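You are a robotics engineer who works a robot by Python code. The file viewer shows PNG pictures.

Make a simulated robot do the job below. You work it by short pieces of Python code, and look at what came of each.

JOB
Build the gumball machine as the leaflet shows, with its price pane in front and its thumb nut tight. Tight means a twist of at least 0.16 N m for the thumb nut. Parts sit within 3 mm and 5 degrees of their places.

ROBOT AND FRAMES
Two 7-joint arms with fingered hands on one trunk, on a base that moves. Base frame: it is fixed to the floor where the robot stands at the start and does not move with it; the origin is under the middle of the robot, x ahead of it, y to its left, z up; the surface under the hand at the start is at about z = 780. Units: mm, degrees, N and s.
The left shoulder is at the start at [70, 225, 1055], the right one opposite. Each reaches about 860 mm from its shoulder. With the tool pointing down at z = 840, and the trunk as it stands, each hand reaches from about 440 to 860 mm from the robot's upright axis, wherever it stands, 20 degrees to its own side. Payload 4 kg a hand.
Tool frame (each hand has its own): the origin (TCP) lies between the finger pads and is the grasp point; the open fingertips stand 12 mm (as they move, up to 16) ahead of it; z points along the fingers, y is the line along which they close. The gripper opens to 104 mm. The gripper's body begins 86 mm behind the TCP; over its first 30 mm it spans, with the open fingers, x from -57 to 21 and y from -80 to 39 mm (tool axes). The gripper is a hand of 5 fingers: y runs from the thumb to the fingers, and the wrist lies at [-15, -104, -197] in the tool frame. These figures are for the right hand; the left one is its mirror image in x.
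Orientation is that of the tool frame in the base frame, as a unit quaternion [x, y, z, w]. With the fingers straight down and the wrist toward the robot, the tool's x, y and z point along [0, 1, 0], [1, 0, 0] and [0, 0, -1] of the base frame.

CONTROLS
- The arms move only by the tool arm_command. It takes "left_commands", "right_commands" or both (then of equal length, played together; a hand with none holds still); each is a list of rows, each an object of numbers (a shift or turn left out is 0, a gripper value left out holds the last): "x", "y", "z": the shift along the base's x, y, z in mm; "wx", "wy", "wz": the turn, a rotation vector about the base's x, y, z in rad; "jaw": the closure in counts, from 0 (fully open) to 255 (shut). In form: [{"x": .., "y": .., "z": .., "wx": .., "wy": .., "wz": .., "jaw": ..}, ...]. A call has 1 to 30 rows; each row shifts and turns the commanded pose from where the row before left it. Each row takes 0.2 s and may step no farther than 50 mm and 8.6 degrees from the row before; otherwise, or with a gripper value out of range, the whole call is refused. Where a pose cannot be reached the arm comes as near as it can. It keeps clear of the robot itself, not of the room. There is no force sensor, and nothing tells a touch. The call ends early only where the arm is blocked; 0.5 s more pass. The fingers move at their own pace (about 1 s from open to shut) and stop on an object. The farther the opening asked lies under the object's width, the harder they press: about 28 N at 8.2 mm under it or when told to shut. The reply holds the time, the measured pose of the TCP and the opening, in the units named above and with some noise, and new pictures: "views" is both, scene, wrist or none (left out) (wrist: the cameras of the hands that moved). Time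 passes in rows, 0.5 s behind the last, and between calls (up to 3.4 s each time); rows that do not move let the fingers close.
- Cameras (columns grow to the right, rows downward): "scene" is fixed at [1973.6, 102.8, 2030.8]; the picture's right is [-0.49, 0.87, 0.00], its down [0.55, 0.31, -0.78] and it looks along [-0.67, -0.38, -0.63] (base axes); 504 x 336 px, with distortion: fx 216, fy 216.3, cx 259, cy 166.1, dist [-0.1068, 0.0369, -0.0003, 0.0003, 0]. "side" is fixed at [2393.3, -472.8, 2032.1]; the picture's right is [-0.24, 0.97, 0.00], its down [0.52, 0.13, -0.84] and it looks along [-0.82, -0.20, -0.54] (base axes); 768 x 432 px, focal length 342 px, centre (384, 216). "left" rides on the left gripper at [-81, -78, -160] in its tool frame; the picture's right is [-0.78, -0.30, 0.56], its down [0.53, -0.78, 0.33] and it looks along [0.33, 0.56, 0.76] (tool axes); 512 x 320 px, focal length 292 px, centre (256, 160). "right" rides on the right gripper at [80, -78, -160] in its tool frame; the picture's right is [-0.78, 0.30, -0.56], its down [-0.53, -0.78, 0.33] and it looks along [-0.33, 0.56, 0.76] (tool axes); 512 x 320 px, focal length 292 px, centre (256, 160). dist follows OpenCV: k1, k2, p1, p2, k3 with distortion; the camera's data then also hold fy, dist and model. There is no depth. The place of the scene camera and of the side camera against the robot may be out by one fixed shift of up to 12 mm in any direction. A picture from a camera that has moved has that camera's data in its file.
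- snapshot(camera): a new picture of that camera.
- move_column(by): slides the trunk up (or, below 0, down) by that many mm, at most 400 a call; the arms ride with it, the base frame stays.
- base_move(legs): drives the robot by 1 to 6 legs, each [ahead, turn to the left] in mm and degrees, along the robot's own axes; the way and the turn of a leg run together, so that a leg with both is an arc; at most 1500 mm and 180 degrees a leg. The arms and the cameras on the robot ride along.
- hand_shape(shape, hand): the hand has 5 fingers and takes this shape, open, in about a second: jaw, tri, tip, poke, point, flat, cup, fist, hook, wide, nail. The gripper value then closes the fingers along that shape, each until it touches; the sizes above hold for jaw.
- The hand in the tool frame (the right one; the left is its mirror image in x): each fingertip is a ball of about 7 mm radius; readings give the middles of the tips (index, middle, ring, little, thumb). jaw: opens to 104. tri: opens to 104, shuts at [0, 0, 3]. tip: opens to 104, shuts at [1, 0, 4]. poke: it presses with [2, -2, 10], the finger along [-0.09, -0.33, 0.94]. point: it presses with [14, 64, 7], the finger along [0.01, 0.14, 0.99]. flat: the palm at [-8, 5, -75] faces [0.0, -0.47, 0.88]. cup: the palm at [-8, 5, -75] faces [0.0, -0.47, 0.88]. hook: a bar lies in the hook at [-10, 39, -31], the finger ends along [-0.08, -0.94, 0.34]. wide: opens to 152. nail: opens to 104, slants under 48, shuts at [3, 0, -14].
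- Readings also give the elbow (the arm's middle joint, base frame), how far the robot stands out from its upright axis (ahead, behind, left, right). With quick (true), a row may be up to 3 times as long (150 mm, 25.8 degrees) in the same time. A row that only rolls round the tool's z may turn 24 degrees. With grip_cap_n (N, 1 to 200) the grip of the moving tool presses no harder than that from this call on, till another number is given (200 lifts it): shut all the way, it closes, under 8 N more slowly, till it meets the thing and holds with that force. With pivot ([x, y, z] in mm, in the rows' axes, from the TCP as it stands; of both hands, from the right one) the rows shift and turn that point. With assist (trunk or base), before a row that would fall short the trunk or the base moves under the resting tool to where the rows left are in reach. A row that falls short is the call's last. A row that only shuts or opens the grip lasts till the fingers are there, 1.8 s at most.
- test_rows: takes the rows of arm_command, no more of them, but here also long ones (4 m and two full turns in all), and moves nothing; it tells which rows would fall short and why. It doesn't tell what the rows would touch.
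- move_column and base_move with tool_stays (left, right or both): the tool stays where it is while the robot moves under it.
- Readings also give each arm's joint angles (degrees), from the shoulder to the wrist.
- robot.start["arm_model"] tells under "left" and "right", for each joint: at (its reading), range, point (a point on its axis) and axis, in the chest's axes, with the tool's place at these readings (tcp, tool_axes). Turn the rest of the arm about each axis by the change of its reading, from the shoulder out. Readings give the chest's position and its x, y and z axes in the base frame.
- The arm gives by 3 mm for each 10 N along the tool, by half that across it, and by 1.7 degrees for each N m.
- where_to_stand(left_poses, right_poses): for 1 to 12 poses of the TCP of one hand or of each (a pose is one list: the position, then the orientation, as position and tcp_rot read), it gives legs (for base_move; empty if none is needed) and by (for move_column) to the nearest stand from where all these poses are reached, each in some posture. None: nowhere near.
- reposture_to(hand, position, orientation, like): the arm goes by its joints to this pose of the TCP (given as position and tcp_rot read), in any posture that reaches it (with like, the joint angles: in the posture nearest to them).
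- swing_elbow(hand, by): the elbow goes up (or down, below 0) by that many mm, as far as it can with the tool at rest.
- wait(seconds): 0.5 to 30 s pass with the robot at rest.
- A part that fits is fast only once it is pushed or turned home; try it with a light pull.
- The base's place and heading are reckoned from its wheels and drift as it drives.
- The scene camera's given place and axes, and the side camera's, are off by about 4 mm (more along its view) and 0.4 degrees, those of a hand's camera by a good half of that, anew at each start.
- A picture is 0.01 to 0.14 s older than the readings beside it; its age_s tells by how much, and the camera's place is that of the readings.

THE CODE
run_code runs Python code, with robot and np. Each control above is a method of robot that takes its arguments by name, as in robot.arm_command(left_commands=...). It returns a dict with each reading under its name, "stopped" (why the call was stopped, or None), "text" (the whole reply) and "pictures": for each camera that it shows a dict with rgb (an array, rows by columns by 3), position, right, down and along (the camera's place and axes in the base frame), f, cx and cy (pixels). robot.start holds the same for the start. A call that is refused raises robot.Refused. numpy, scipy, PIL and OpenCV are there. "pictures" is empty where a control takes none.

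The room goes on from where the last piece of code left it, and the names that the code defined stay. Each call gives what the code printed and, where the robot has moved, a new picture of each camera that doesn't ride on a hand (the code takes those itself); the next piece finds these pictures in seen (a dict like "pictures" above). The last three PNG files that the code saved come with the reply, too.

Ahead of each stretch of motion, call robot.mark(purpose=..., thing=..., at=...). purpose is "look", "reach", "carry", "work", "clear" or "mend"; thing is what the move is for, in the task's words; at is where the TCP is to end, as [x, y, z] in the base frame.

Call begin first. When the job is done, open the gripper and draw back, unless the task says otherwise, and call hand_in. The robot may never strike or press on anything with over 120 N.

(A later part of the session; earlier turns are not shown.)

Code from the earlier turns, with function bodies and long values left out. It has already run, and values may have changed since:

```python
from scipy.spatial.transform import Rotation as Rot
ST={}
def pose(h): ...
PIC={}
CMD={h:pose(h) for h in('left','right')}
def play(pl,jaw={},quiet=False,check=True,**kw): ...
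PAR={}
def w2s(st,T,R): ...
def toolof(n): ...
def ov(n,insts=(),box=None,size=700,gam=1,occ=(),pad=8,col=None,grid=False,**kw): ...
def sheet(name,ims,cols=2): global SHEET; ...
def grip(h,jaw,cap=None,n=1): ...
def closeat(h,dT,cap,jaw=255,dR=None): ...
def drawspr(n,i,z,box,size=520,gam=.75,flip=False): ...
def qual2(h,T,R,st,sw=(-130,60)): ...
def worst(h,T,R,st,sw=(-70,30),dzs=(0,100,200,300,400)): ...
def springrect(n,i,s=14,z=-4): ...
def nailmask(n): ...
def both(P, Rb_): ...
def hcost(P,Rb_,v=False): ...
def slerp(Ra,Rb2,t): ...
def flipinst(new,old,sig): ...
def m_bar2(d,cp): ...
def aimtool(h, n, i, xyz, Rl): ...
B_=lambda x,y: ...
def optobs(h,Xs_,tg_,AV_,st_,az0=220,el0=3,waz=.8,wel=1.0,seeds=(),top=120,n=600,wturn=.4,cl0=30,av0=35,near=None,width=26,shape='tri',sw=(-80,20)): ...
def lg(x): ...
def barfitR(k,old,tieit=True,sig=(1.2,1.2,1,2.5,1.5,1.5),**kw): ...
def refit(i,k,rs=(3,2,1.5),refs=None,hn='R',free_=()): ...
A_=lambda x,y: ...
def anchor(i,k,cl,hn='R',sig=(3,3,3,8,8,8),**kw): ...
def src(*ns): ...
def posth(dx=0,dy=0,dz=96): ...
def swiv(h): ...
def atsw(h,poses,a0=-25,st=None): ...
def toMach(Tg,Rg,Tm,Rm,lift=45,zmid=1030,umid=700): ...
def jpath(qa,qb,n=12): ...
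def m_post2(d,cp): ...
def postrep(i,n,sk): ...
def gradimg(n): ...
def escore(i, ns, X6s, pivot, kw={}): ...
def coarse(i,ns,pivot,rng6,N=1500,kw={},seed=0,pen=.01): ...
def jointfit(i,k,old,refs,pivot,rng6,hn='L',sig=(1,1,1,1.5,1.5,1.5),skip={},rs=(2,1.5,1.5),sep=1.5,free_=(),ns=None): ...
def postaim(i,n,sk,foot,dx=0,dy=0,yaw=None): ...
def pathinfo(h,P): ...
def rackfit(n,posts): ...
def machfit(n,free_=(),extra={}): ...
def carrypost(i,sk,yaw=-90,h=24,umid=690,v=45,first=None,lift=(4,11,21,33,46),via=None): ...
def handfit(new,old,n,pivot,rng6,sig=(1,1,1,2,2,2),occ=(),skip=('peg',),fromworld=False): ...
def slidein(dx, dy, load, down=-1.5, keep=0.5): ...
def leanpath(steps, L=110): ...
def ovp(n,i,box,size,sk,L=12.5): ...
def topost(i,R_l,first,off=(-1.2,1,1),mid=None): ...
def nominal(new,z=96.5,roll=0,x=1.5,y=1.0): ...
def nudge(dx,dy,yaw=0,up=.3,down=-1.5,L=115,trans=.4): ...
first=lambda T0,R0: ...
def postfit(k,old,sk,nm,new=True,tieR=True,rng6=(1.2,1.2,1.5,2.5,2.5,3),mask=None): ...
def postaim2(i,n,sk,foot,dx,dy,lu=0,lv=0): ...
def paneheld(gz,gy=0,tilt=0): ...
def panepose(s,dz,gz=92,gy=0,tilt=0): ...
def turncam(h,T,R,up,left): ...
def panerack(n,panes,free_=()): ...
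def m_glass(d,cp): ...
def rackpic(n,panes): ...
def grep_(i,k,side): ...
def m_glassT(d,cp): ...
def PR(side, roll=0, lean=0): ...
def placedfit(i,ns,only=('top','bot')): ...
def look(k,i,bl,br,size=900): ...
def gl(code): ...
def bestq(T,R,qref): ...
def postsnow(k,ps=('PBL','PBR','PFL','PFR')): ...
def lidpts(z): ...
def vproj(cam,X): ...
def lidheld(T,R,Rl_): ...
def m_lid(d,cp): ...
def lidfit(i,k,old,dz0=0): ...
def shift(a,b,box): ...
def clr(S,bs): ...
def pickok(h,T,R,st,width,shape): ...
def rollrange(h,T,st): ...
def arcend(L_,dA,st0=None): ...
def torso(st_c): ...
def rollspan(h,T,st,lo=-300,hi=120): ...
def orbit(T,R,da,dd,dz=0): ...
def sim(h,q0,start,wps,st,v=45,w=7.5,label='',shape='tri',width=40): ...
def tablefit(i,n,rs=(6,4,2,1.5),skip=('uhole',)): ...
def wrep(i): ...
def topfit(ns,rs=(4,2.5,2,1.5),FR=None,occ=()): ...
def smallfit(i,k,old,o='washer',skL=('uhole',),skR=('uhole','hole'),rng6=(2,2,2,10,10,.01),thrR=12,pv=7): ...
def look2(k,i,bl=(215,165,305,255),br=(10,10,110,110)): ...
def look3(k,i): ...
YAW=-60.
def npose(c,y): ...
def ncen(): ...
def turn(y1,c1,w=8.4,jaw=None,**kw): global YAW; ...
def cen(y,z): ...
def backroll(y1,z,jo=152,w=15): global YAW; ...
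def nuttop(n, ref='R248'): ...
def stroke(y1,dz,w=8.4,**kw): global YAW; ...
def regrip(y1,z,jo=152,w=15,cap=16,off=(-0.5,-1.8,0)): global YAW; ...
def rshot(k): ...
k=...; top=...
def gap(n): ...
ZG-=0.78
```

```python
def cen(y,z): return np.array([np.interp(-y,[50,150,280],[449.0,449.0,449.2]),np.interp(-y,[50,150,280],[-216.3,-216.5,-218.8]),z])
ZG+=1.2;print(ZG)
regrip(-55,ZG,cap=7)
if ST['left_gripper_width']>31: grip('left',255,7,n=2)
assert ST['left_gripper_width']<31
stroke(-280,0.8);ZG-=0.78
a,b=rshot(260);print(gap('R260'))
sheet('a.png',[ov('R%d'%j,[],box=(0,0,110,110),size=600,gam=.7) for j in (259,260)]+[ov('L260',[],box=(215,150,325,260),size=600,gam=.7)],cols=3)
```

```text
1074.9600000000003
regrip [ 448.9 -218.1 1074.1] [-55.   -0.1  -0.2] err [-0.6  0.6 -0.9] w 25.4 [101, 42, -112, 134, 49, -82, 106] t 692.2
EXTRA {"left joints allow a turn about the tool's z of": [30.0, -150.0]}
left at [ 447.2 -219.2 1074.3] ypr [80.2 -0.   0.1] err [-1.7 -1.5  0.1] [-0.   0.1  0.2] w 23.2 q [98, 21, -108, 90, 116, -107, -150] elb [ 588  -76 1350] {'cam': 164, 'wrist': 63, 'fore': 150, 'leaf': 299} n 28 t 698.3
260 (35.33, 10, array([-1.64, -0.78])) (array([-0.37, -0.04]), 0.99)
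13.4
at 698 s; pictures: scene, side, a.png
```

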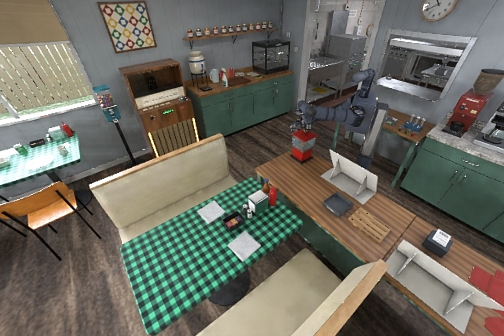

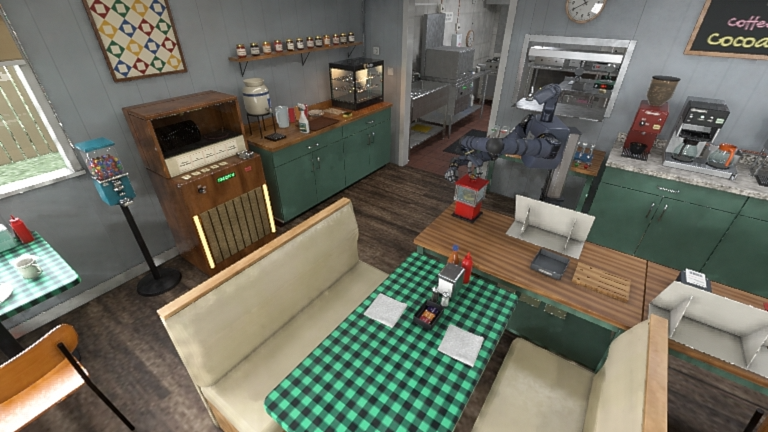

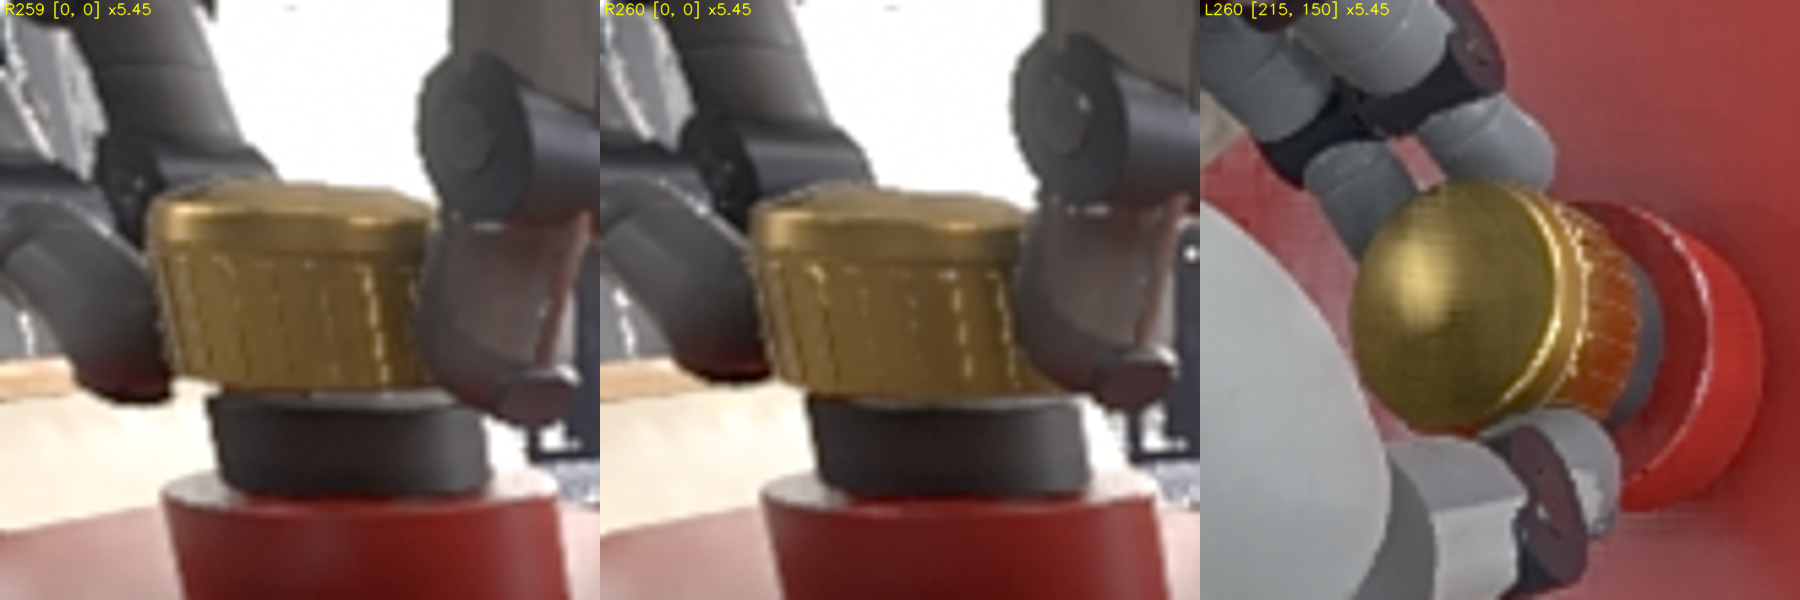

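```python
def myaw(n):
    # the machine's turn and shift as the left camera sees it, taking the hand's measured pose as true
    old=PAR['pic_'+n]['x'].copy();topfit([n],rs=(4,2.5,1.5))
    T,R=w2s(PIC[n]['st'],*toolof(n));c=PIC[n]['cmd'];return (T-c[0]).round(2),np.degrees(Rot.from_matrix(R@c[1].T).as_rotvec()).round(2)
print('260',myaw('L260'))
regrip(-55,ZG,cap=7)
if ST['left_gripper_width']>31: grip('left',255,7,n=2)
assert ST['left_gripper_width']<31
stroke(-205,0.5)
a,b=rshot(261);print(gap('R261'),myaw('L261'),ST['left_fingertips'])
sheet('a.png',[ov('R%d'%j,[],box=(0,0,110,110),size=600,gam=.7) for j in (260,261)]+[ov('L261',[],box=(215,150,325,260),size=600,gam=.7)],cols=3)
```

```text
260 (array([-2.12,  1.21, -1.14]), array([-0.05,  0.18,  0.2 ]))
regrip [ 446.7 -219.2 1074.2] [-55.   -0.1  -0.2] err [-2.9 -0.5  0. ] w 23.0 [102, 41, -114, 134, 49, -81, 108] t 704.6
EXTRA {"left joints allow a turn about the tool's z of": [110.0, -80.0]}
left at [ 448.7 -217.2 1074.1] ypr [155.2   0.4  -0. ] err [0.9 0.2 0.4] [0.2 0.3 0.2] w 22.1 q [95, 38, -105, 93, 131, -80, -96] elb [ 649   10 1334] {'cam': 162, 'wrist': 61, 'fore': 154, 'leaf': 280} n 19 t 708.8
261 (35.95, 10, array([-1.56, -0.23])) (array([-0.24, -0.02]), 0.992)
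15.3 (array([-1.21, -0.05, -0.89]), array([0.17, 0.31, 0.15])) [[-7.6, 17.2, 3.9], [8.1, 19.3, 4.1], [25.4, -4.6, -65.0], [36.6, -5.1, -71.2], [0.1, -22.2, 3.1]]
at 709 s; pictures: scene, side, a.png
```

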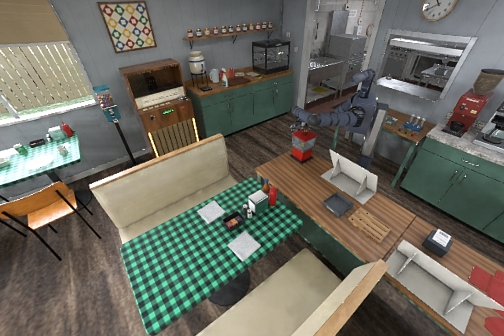

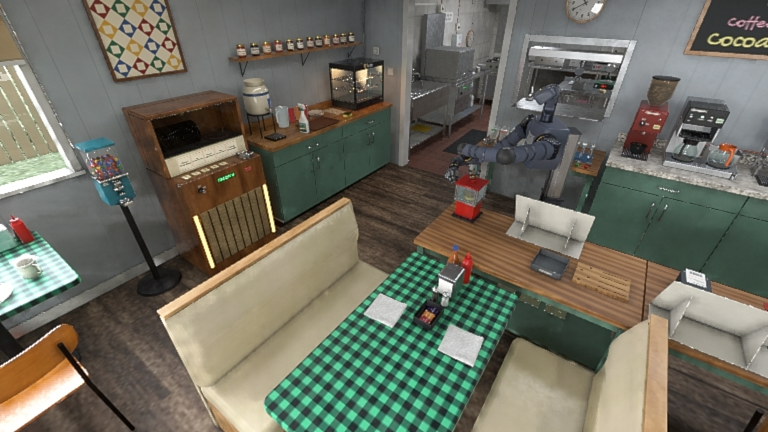

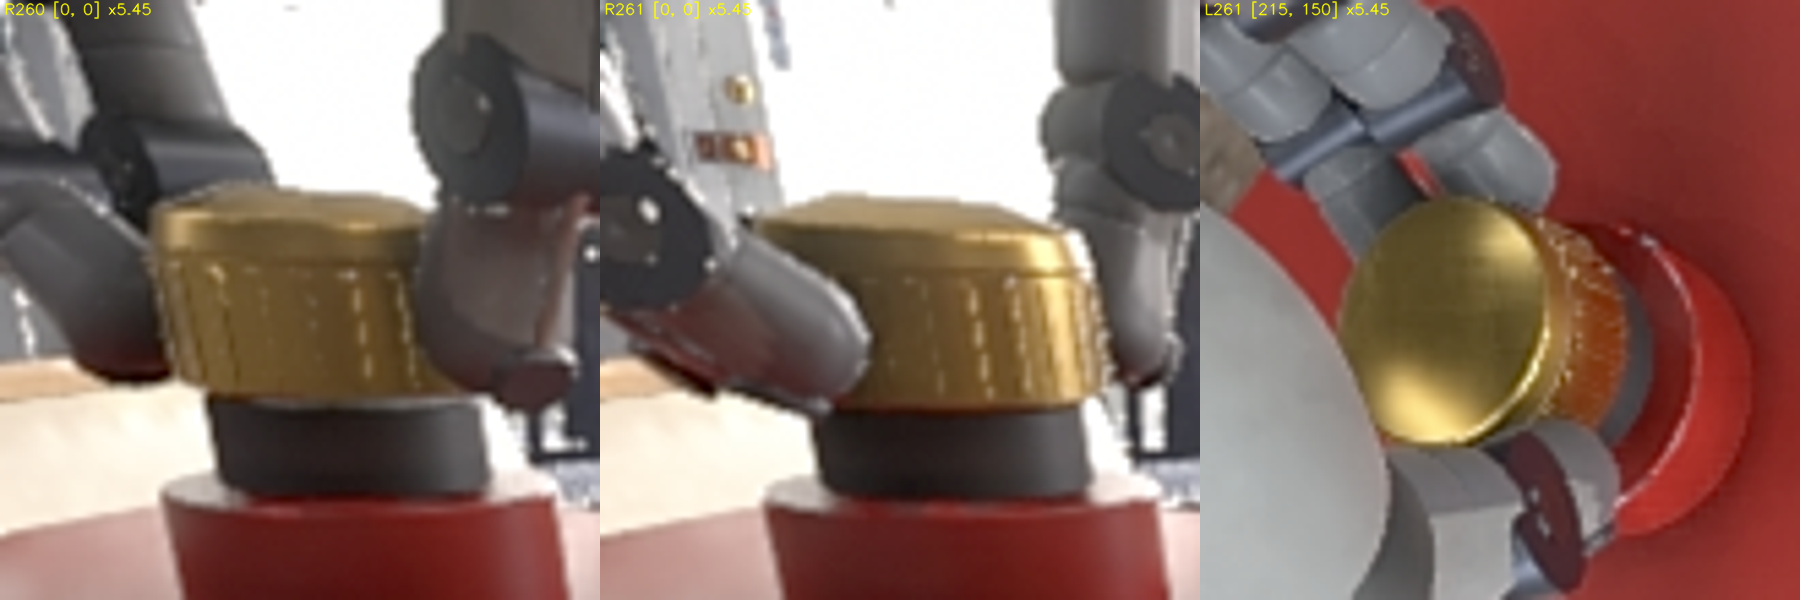

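```python
stroke(-280,0.2)
a,b=rshot(262);print(gap('R262'),myaw('L262'),ST['left_fingertips'])
sheet('a.png',[ov('R%d'%j,[],box=(15,25,105,100),size=900,gam=.6) for j in (260,262)],cols=2)
```

```text
EXTRA {"left joints allow a turn about the tool's z of": [30.0, -150.0]}
left at [ 449.3 -218.7 1073.5] ypr [80.3  0.1  0.1] err [ 0.4 -1.1  0. ] [0.1 0.1 0.3] w 22.2 q [98, 20, -109, 90, 116, -106, -151] elb [ 587  -73 1354] {'cam': 164, 'wrist': 62, 'fore': 149, 'leaf': 301} n 10 t 711.2
262 (36.41, 10, array([-1.57, -0.41])) (array([-0.35, -0.01]), 0.991)
15.57 (array([-0.84,  0.98, -0.91]), array([0.05, 0.21, 0.26])) [[-8.4, 18.6, 4.3], [7.9, 20.3, 3.9], [25.4, -4.6, -65.0], [36.6, -5.1, -71.2], [0.9, -20.8, 2.8]]
at 711 s; pictures: scene, side, a.png
```

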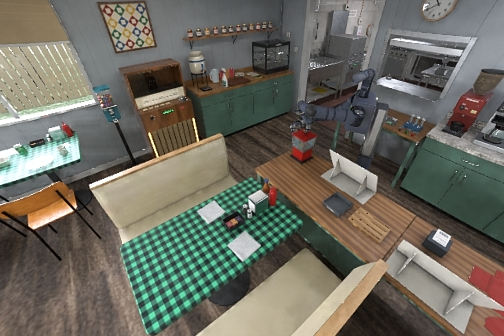

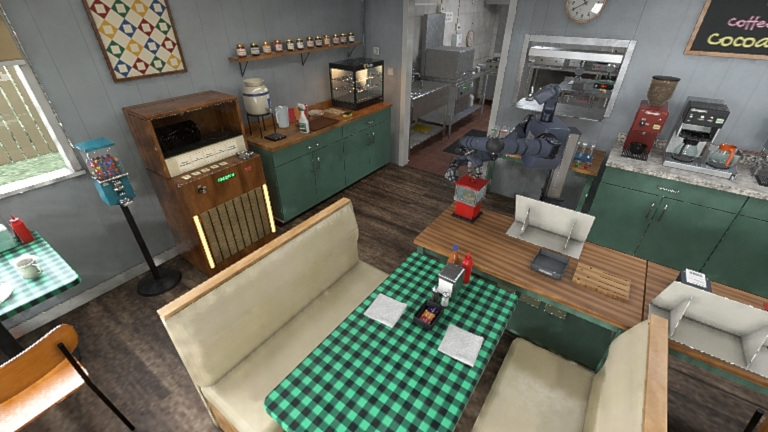

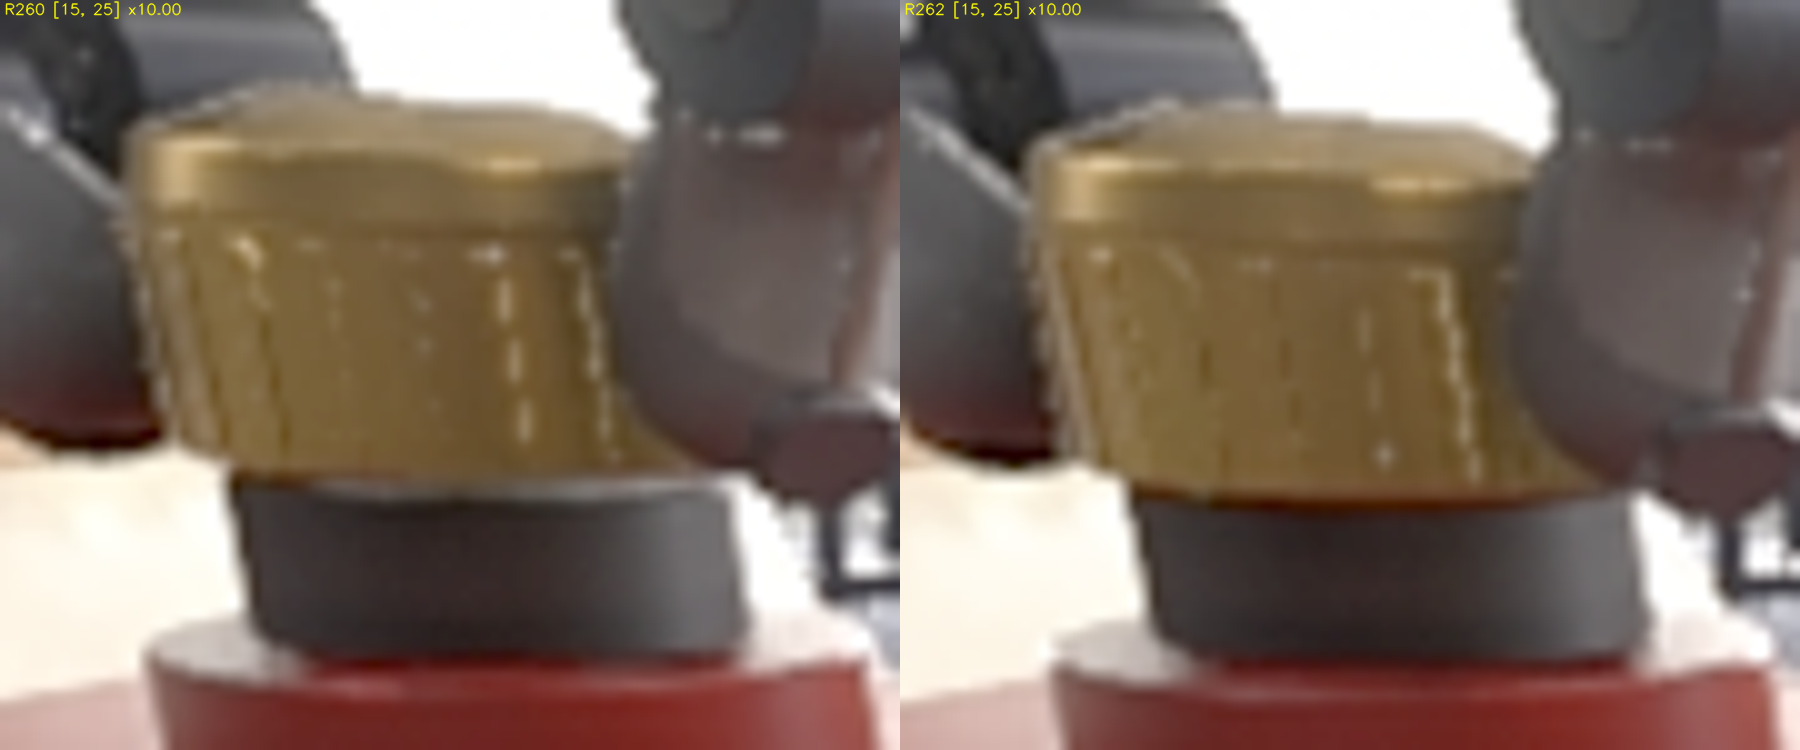

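```python
ZG-=0.5
regrip(-55,ZG,cap=7)
if ST['left_gripper_width']>31: grip('left',255,7,n=2)
assert ST['left_gripper_width']<31
a,b=rshot(263);print(gap('R263'),myaw('L263'),ST['left_fingertips'])
stroke(-100,0.1)
a,b=rshot(264);print(gap('R264'),myaw('L264'),ST['left_fingertips'])
sheet('a.png',[ov('R%d'%j,[],box=(15,25,105,100),size=900,gam=.6) for j in (263,264)]+[ov('L%d'%j,[],box=(225,165,315,240),size=900,gam=.6) for j in (263,264)],cols=2)
```

```text
regrip [ 449.3 -217.5 1074.5] [-54.7   0.1  -0.4] err [-0.2  1.2  0.8] w 21.2 [102, 41, -113, 134, 49, -81, 107] t 717.3
263 (36.69, 10, array([-0.52, -0.13])) (array([-0.16,  0.01]), 0.996)
15.68 (array([ 1.14, -0.02, -0.01]), array([-0.2 ,  0.22,  0.18])) [[-8.7, 19.4, 4.9], [8.4, 18.9, 4.1], [24.5, -7.0, -55.3], [36.9, -8.0, -62.1], [0.1, -21.0, 4.0]]
EXTRA {"left joints allow a turn about the tool's z of": [20.0, -120.0]}
left at [ 448.  -218.1 1074.3] ypr [-99.9  -0.1  -0.1] err [-1.3 -0.5  0.7] [0.1 0.1 0.1] w 22.0 q [109, 54, -121, 130, 58, -44, 53] elb [ 677  100 1371] {'cam': 165, 'wrist': 61, 'fore': 154, 'leaf': 233} n 7 t 719.1
264 (31.43, 10, array([-0.31,  0.29])) (array([-0.07,  0.05]), 0.998)
17.57 (array([-0.3 , -2.71, -1.53]), array([0.22, 0.01, 0.06])) [[-8.7, 18.0, 5.0], [8.9, 20.3, 2.9], [25.0, -4.6, -66.4], [36.0, -5.2, -70.8], [1.0, -19.4, 2.1]]
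at 719 s; pictures: scene, side, a.png
```

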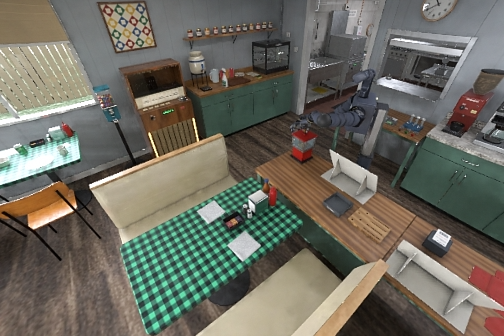

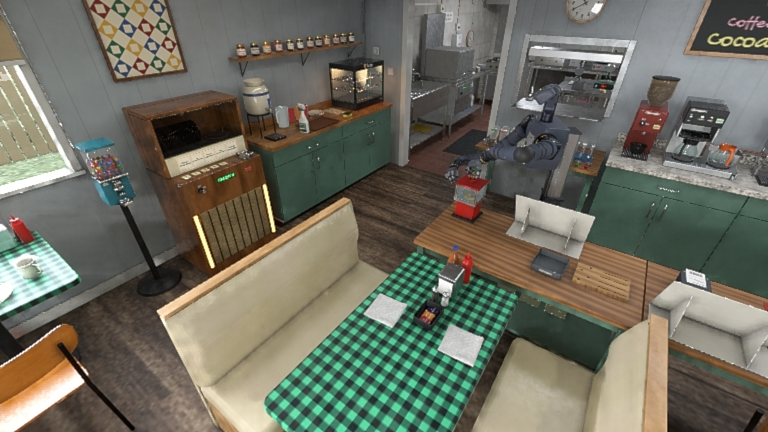

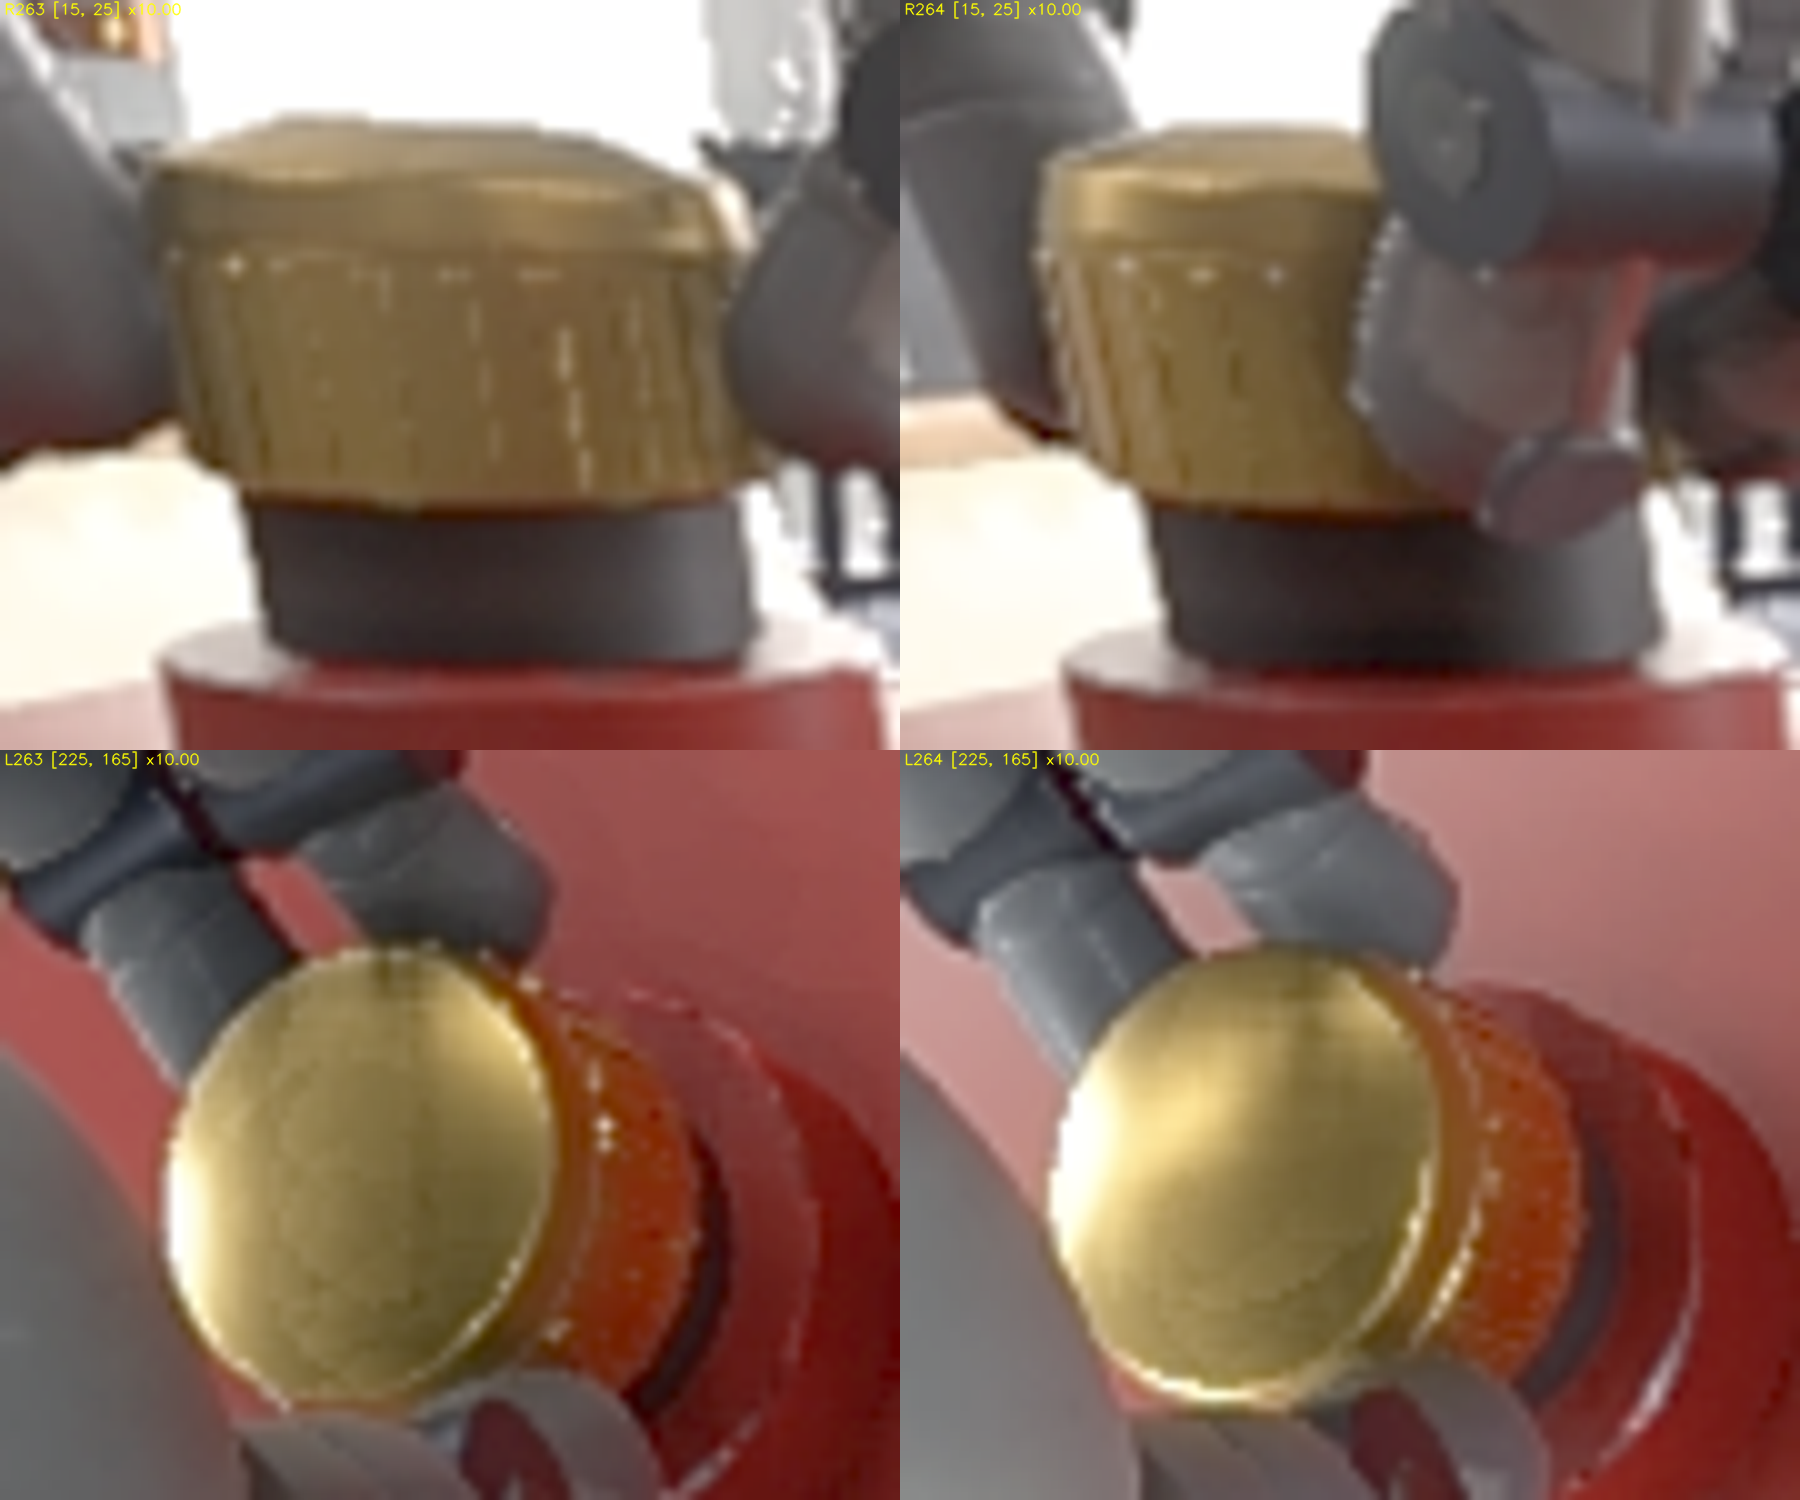

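```python
stroke(-208,0.3)
a,b=rshot(265);print(gap('R265'),myaw('L265'),ST['left_fingertips'])
sheet('a.png',[ov('R%d'%j,[],box=(15,25,105,100),size=900,gam=.6) for j in (261,265)]+[ov('L%d'%j,[],box=(225,165,315,240),size=900,gam=.6) for j in (261,265)],cols=2)
```

```text
EXTRA {"left joints allow a turn about the tool's z of": [100.0, -80.0]}
left at [ 449.3 -213.3 1075.6] ypr [152.5   0.2  -0.1] err [1.4 4.1 2.3] [0.2 0.2 0.5] w 20.5 q [95, 38, -105, 92, 131, -81, -98] elb [ 649    6 1335] {'cam': 164, 'wrist': 61, 'fore': 154, 'leaf': 282} n 14 t 722.3
265 (36.84, 10, array([0.32, 0.01])) (array([ 0.43, -0.05]), 0.992)
15.86 (array([-0.98,  2.52,  0.19]), array([0.13, 0.12, 0.55])) [[-8.9, 15.4, 4.9], [8.8, 18.6, 2.6], [25.0, -4.6, -66.4], [36.0, -5.2, -70.8], [-6.2, -19.5, 3.8]]
at 722 s; pictures: scene, side, a.png
```

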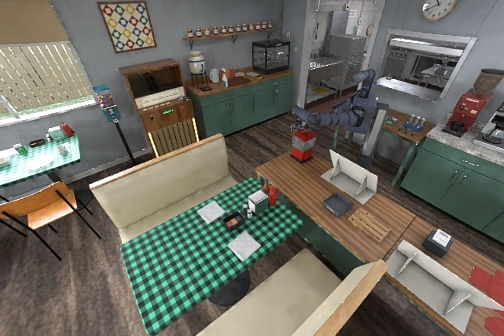

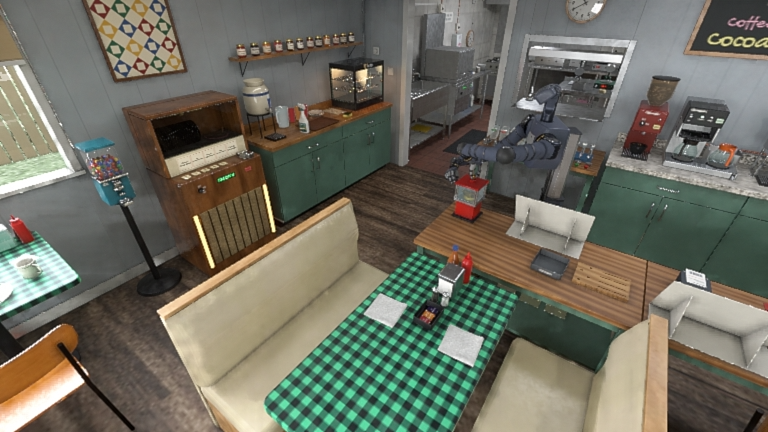

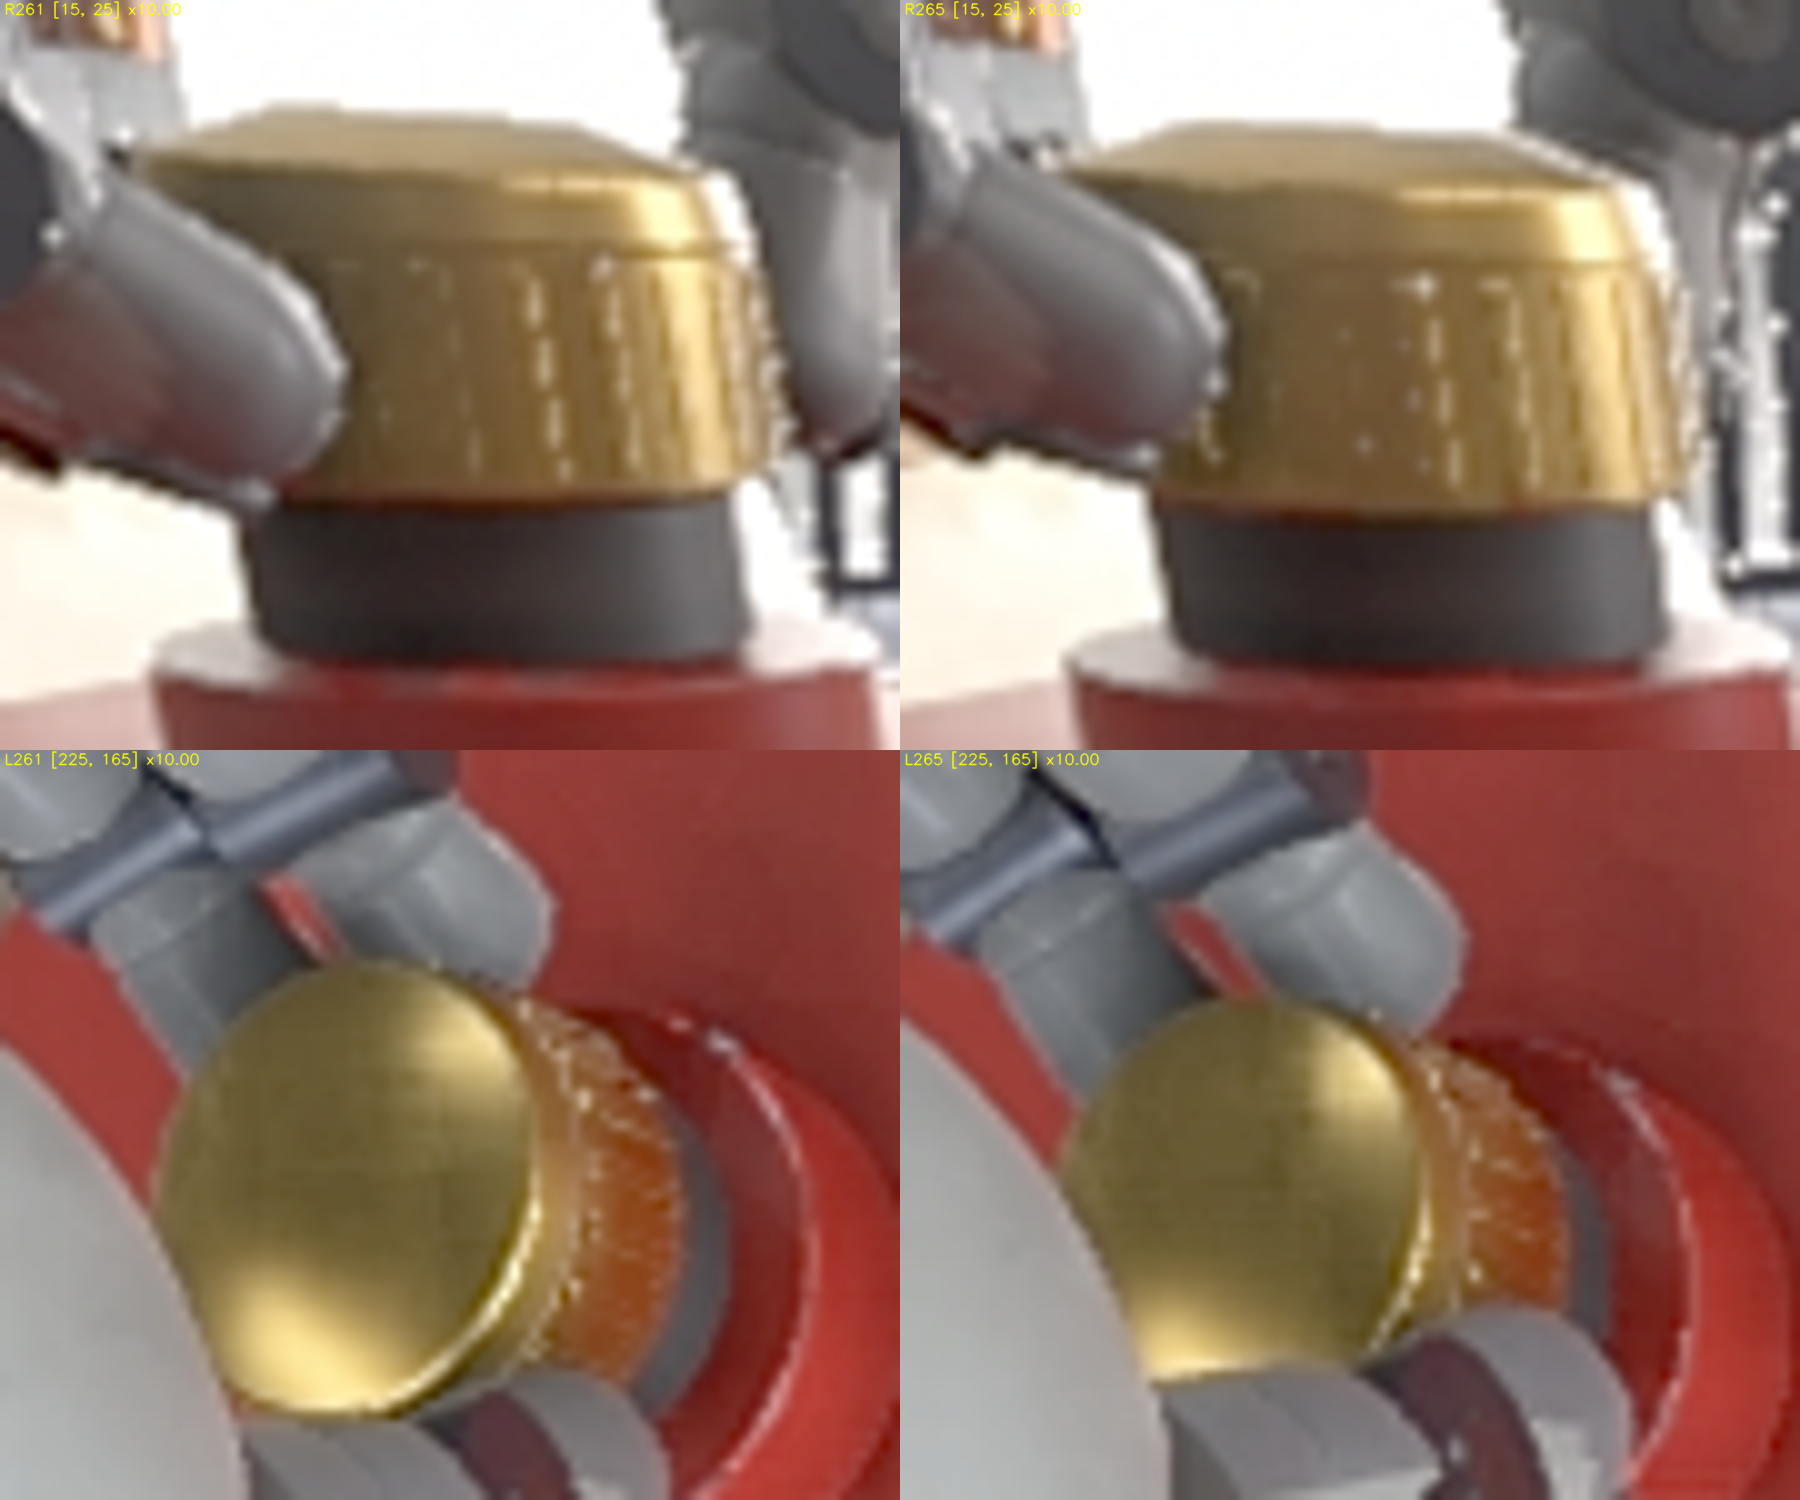

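```python
def rep(k):
    a,b=rshot(k);T,R=pose('left');print('  hand vs lid',myaw('L%d'%k),'reads',(T-CMD['left'][0]).round(1),np.degrees(Rot.from_matrix(R@CMD['left'][1].T).as_rotvec()).round(2),'w',ST['left_gripper_width'],[ST['left_fingertips'][i] for i in (0,1,4)])
grip('left',165)
rep(266)
sheet('a.png',[ov('R%d'%j,[],box=(15,25,105,100),size=900,gam=.6) for j in (265,266)]+[ov('L%d'%j,[],box=(215,150,335,250),size=900,gam=.6) for j in (265,266)],cols=2)
```

```text
left w 37.0 [[-9.1, 25.3, 3.9], [8.6, 25.4, 3.3], [24.9, -6.0, -56.5], [37.3, -8.3, -63.8], [0.6, -26.9, 1.4]] t 723.8 None {}
266 (37.47, 10, array([-0.2 ,  0.04])) (array([-0.08, -0.  ]), 0.998)
  hand vs lid (array([-3.11, -0.25,  0.08]), array([ 0.01, -0.11,  0.37])) reads [-0.8  0.2  1.2] [ 0.08 -0.09  0.35] w 37.0 [[-9.1, 25.3, 3.9], [8.6, 25.4, 3.3], [0.6, -26.9, 1.4]]
at 724 s; pictures: scene, side, a.png
```

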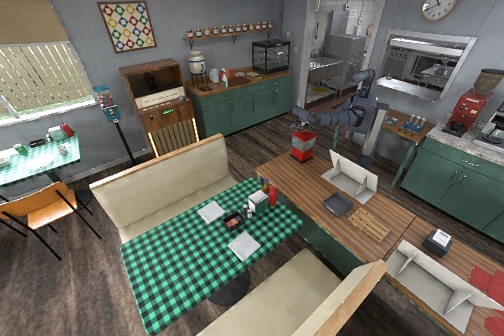

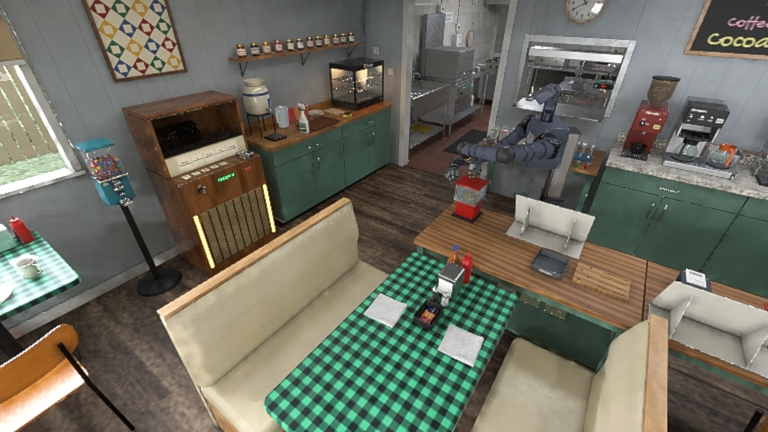

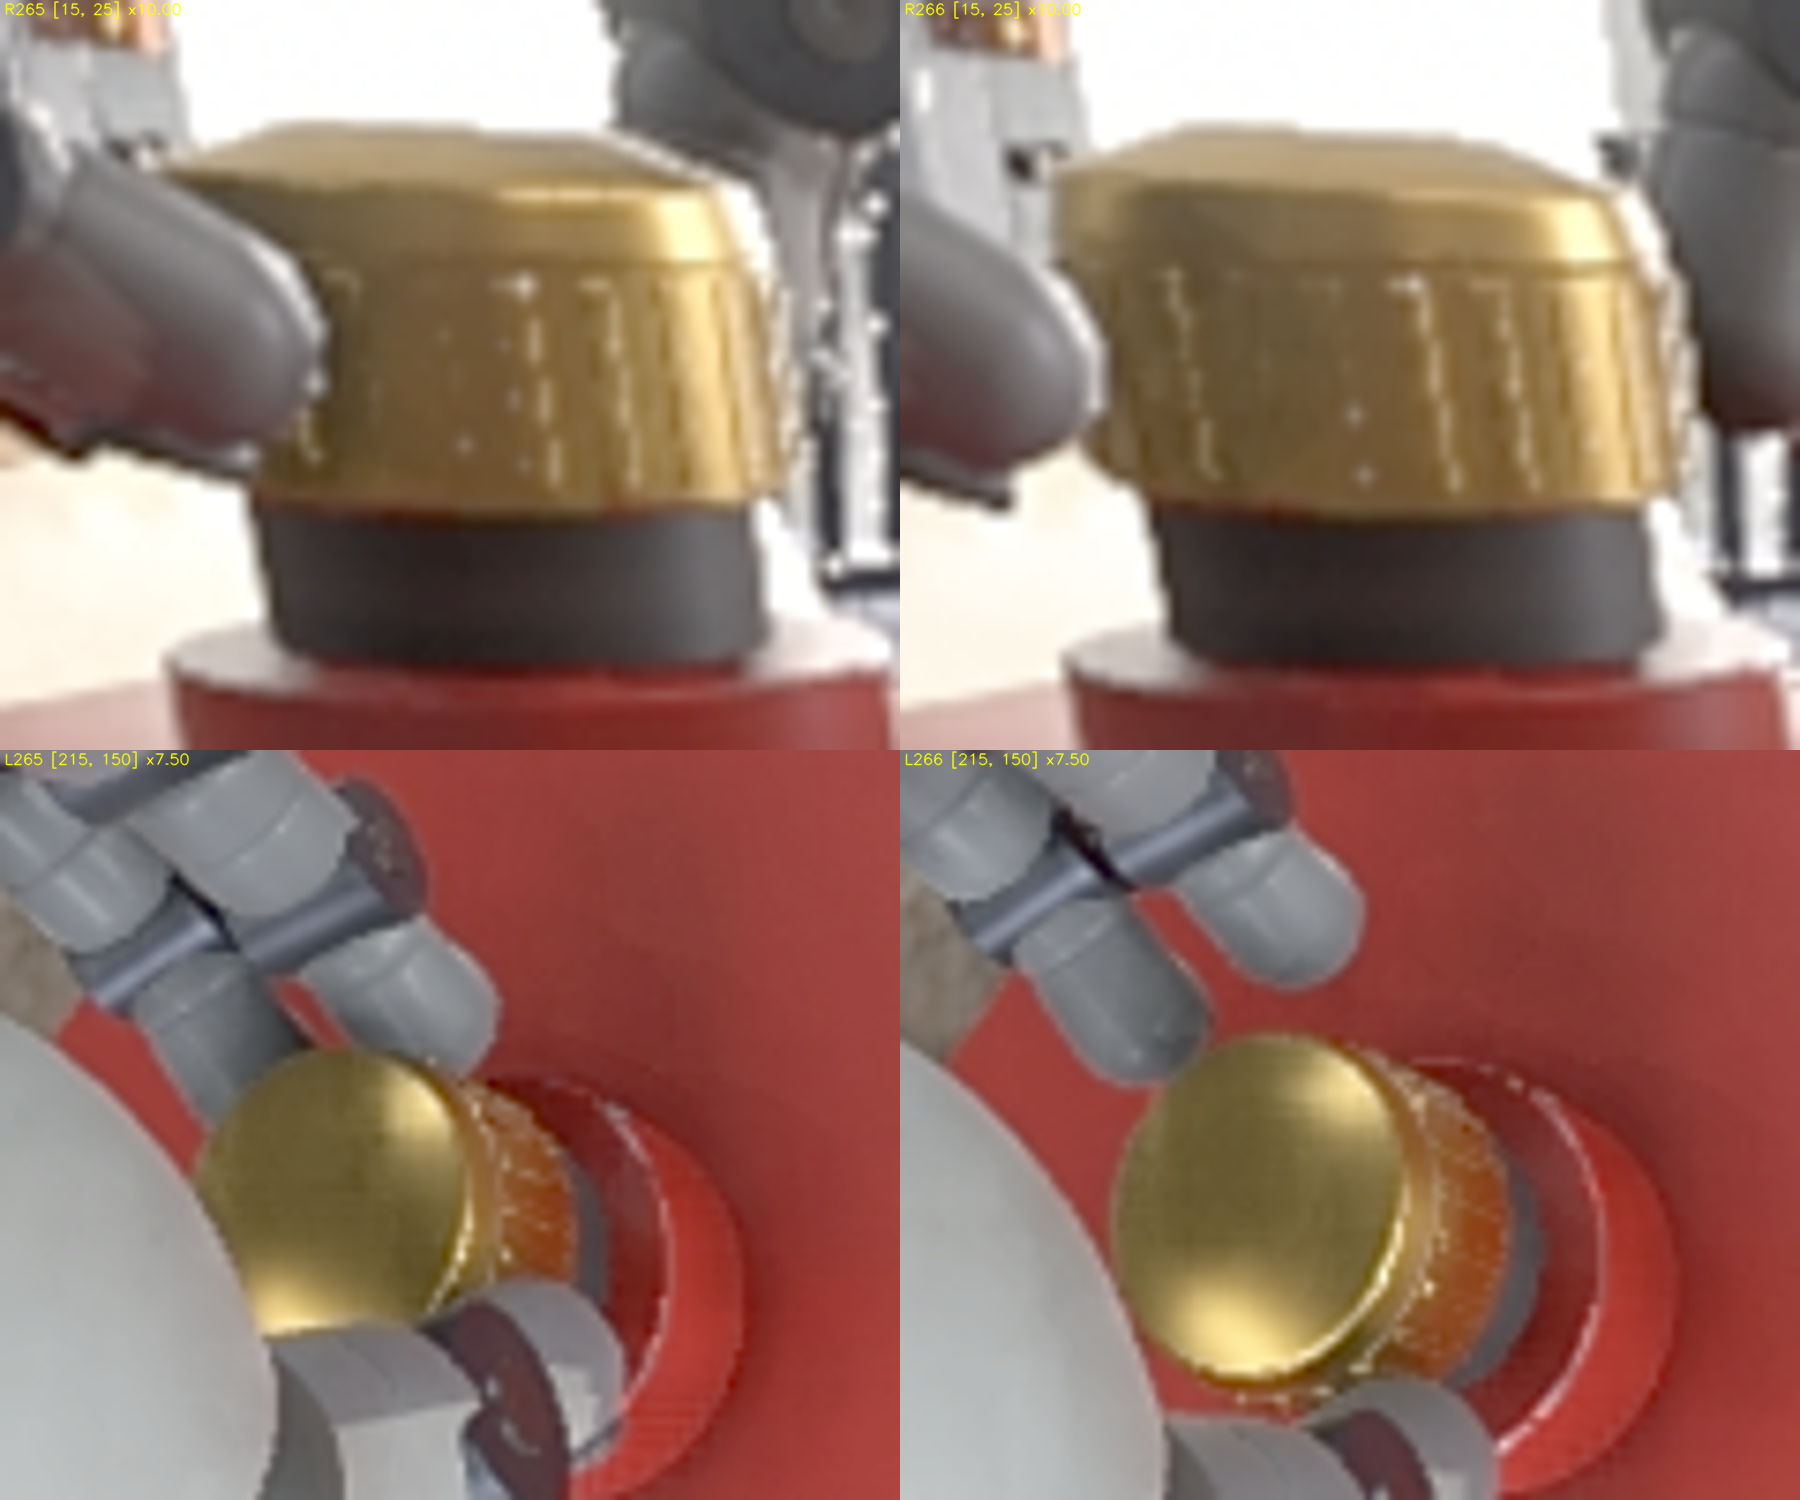

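```python
closeat('left',np.array([1.2,0,-0.3]),20)
if ST['left_gripper_width']>27: grip('left',255,20,n=2)
rep(267)
def twist(d):
    global YAW
    c=ncen();N=max(2,int(np.ceil(d/5)));play({'left':[npose(c,YAW-d*(i+1)/N) for i in range(N)]},quiet=True);YAW-=d
twist(15)
rep(268)
sheet('a.png',[ov('R%d'%j,[],box=(15,25,105,100),size=900,gam=.6) for j in (267,268)]+[ov('L%d'%j,[],box=(215,150,335,250),size=900,gam=.6) for j in (267,268)],cols=2)
```

```text
left w 22.9 [[-10.2, 16.7, 4.1], [9.2, 16.6, 3.8], [25.6, -7.3, -61.8], [36.4, -8.0, -65.0], [-0.6, -20.9, 2.6]] t 725.5 None
267 (37.4, 10, array([-0.48, -0.03])) (array([-0.13,  0.  ]), 0.997)
  hand vs lid (array([-2.56, -0.62, -0.26]), array([ 0.05, -0.08,  0.4 ])) reads [-1.  -1.3  0.1] [ 0.08 -0.09  0.35] w 22.9 [[-10.2, 16.7, 4.1], [9.2, 16.6, 3.8], [-0.6, -20.9, 2.6]]
EXTRA {"left joints allow a turn about the tool's z of": [90.0, -100.0]}
268 (37.54, 10, array([-1.01, -0.34])) (array([-0.4 ,  0.01]), 0.992)
  hand vs lid (array([-3.8 , -1.32, -0.13]), array([-0.02, -0.04,  0.61])) reads [-1.9 -1.2  1.1] [0.   0.   0.65] w 22.0 [[-8.4, 16.2, 3.5], [9.2, 16.3, 2.5], [-5.4, -21.8, 2.9]]
at 727 s; pictures: scene, side, a.png
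```

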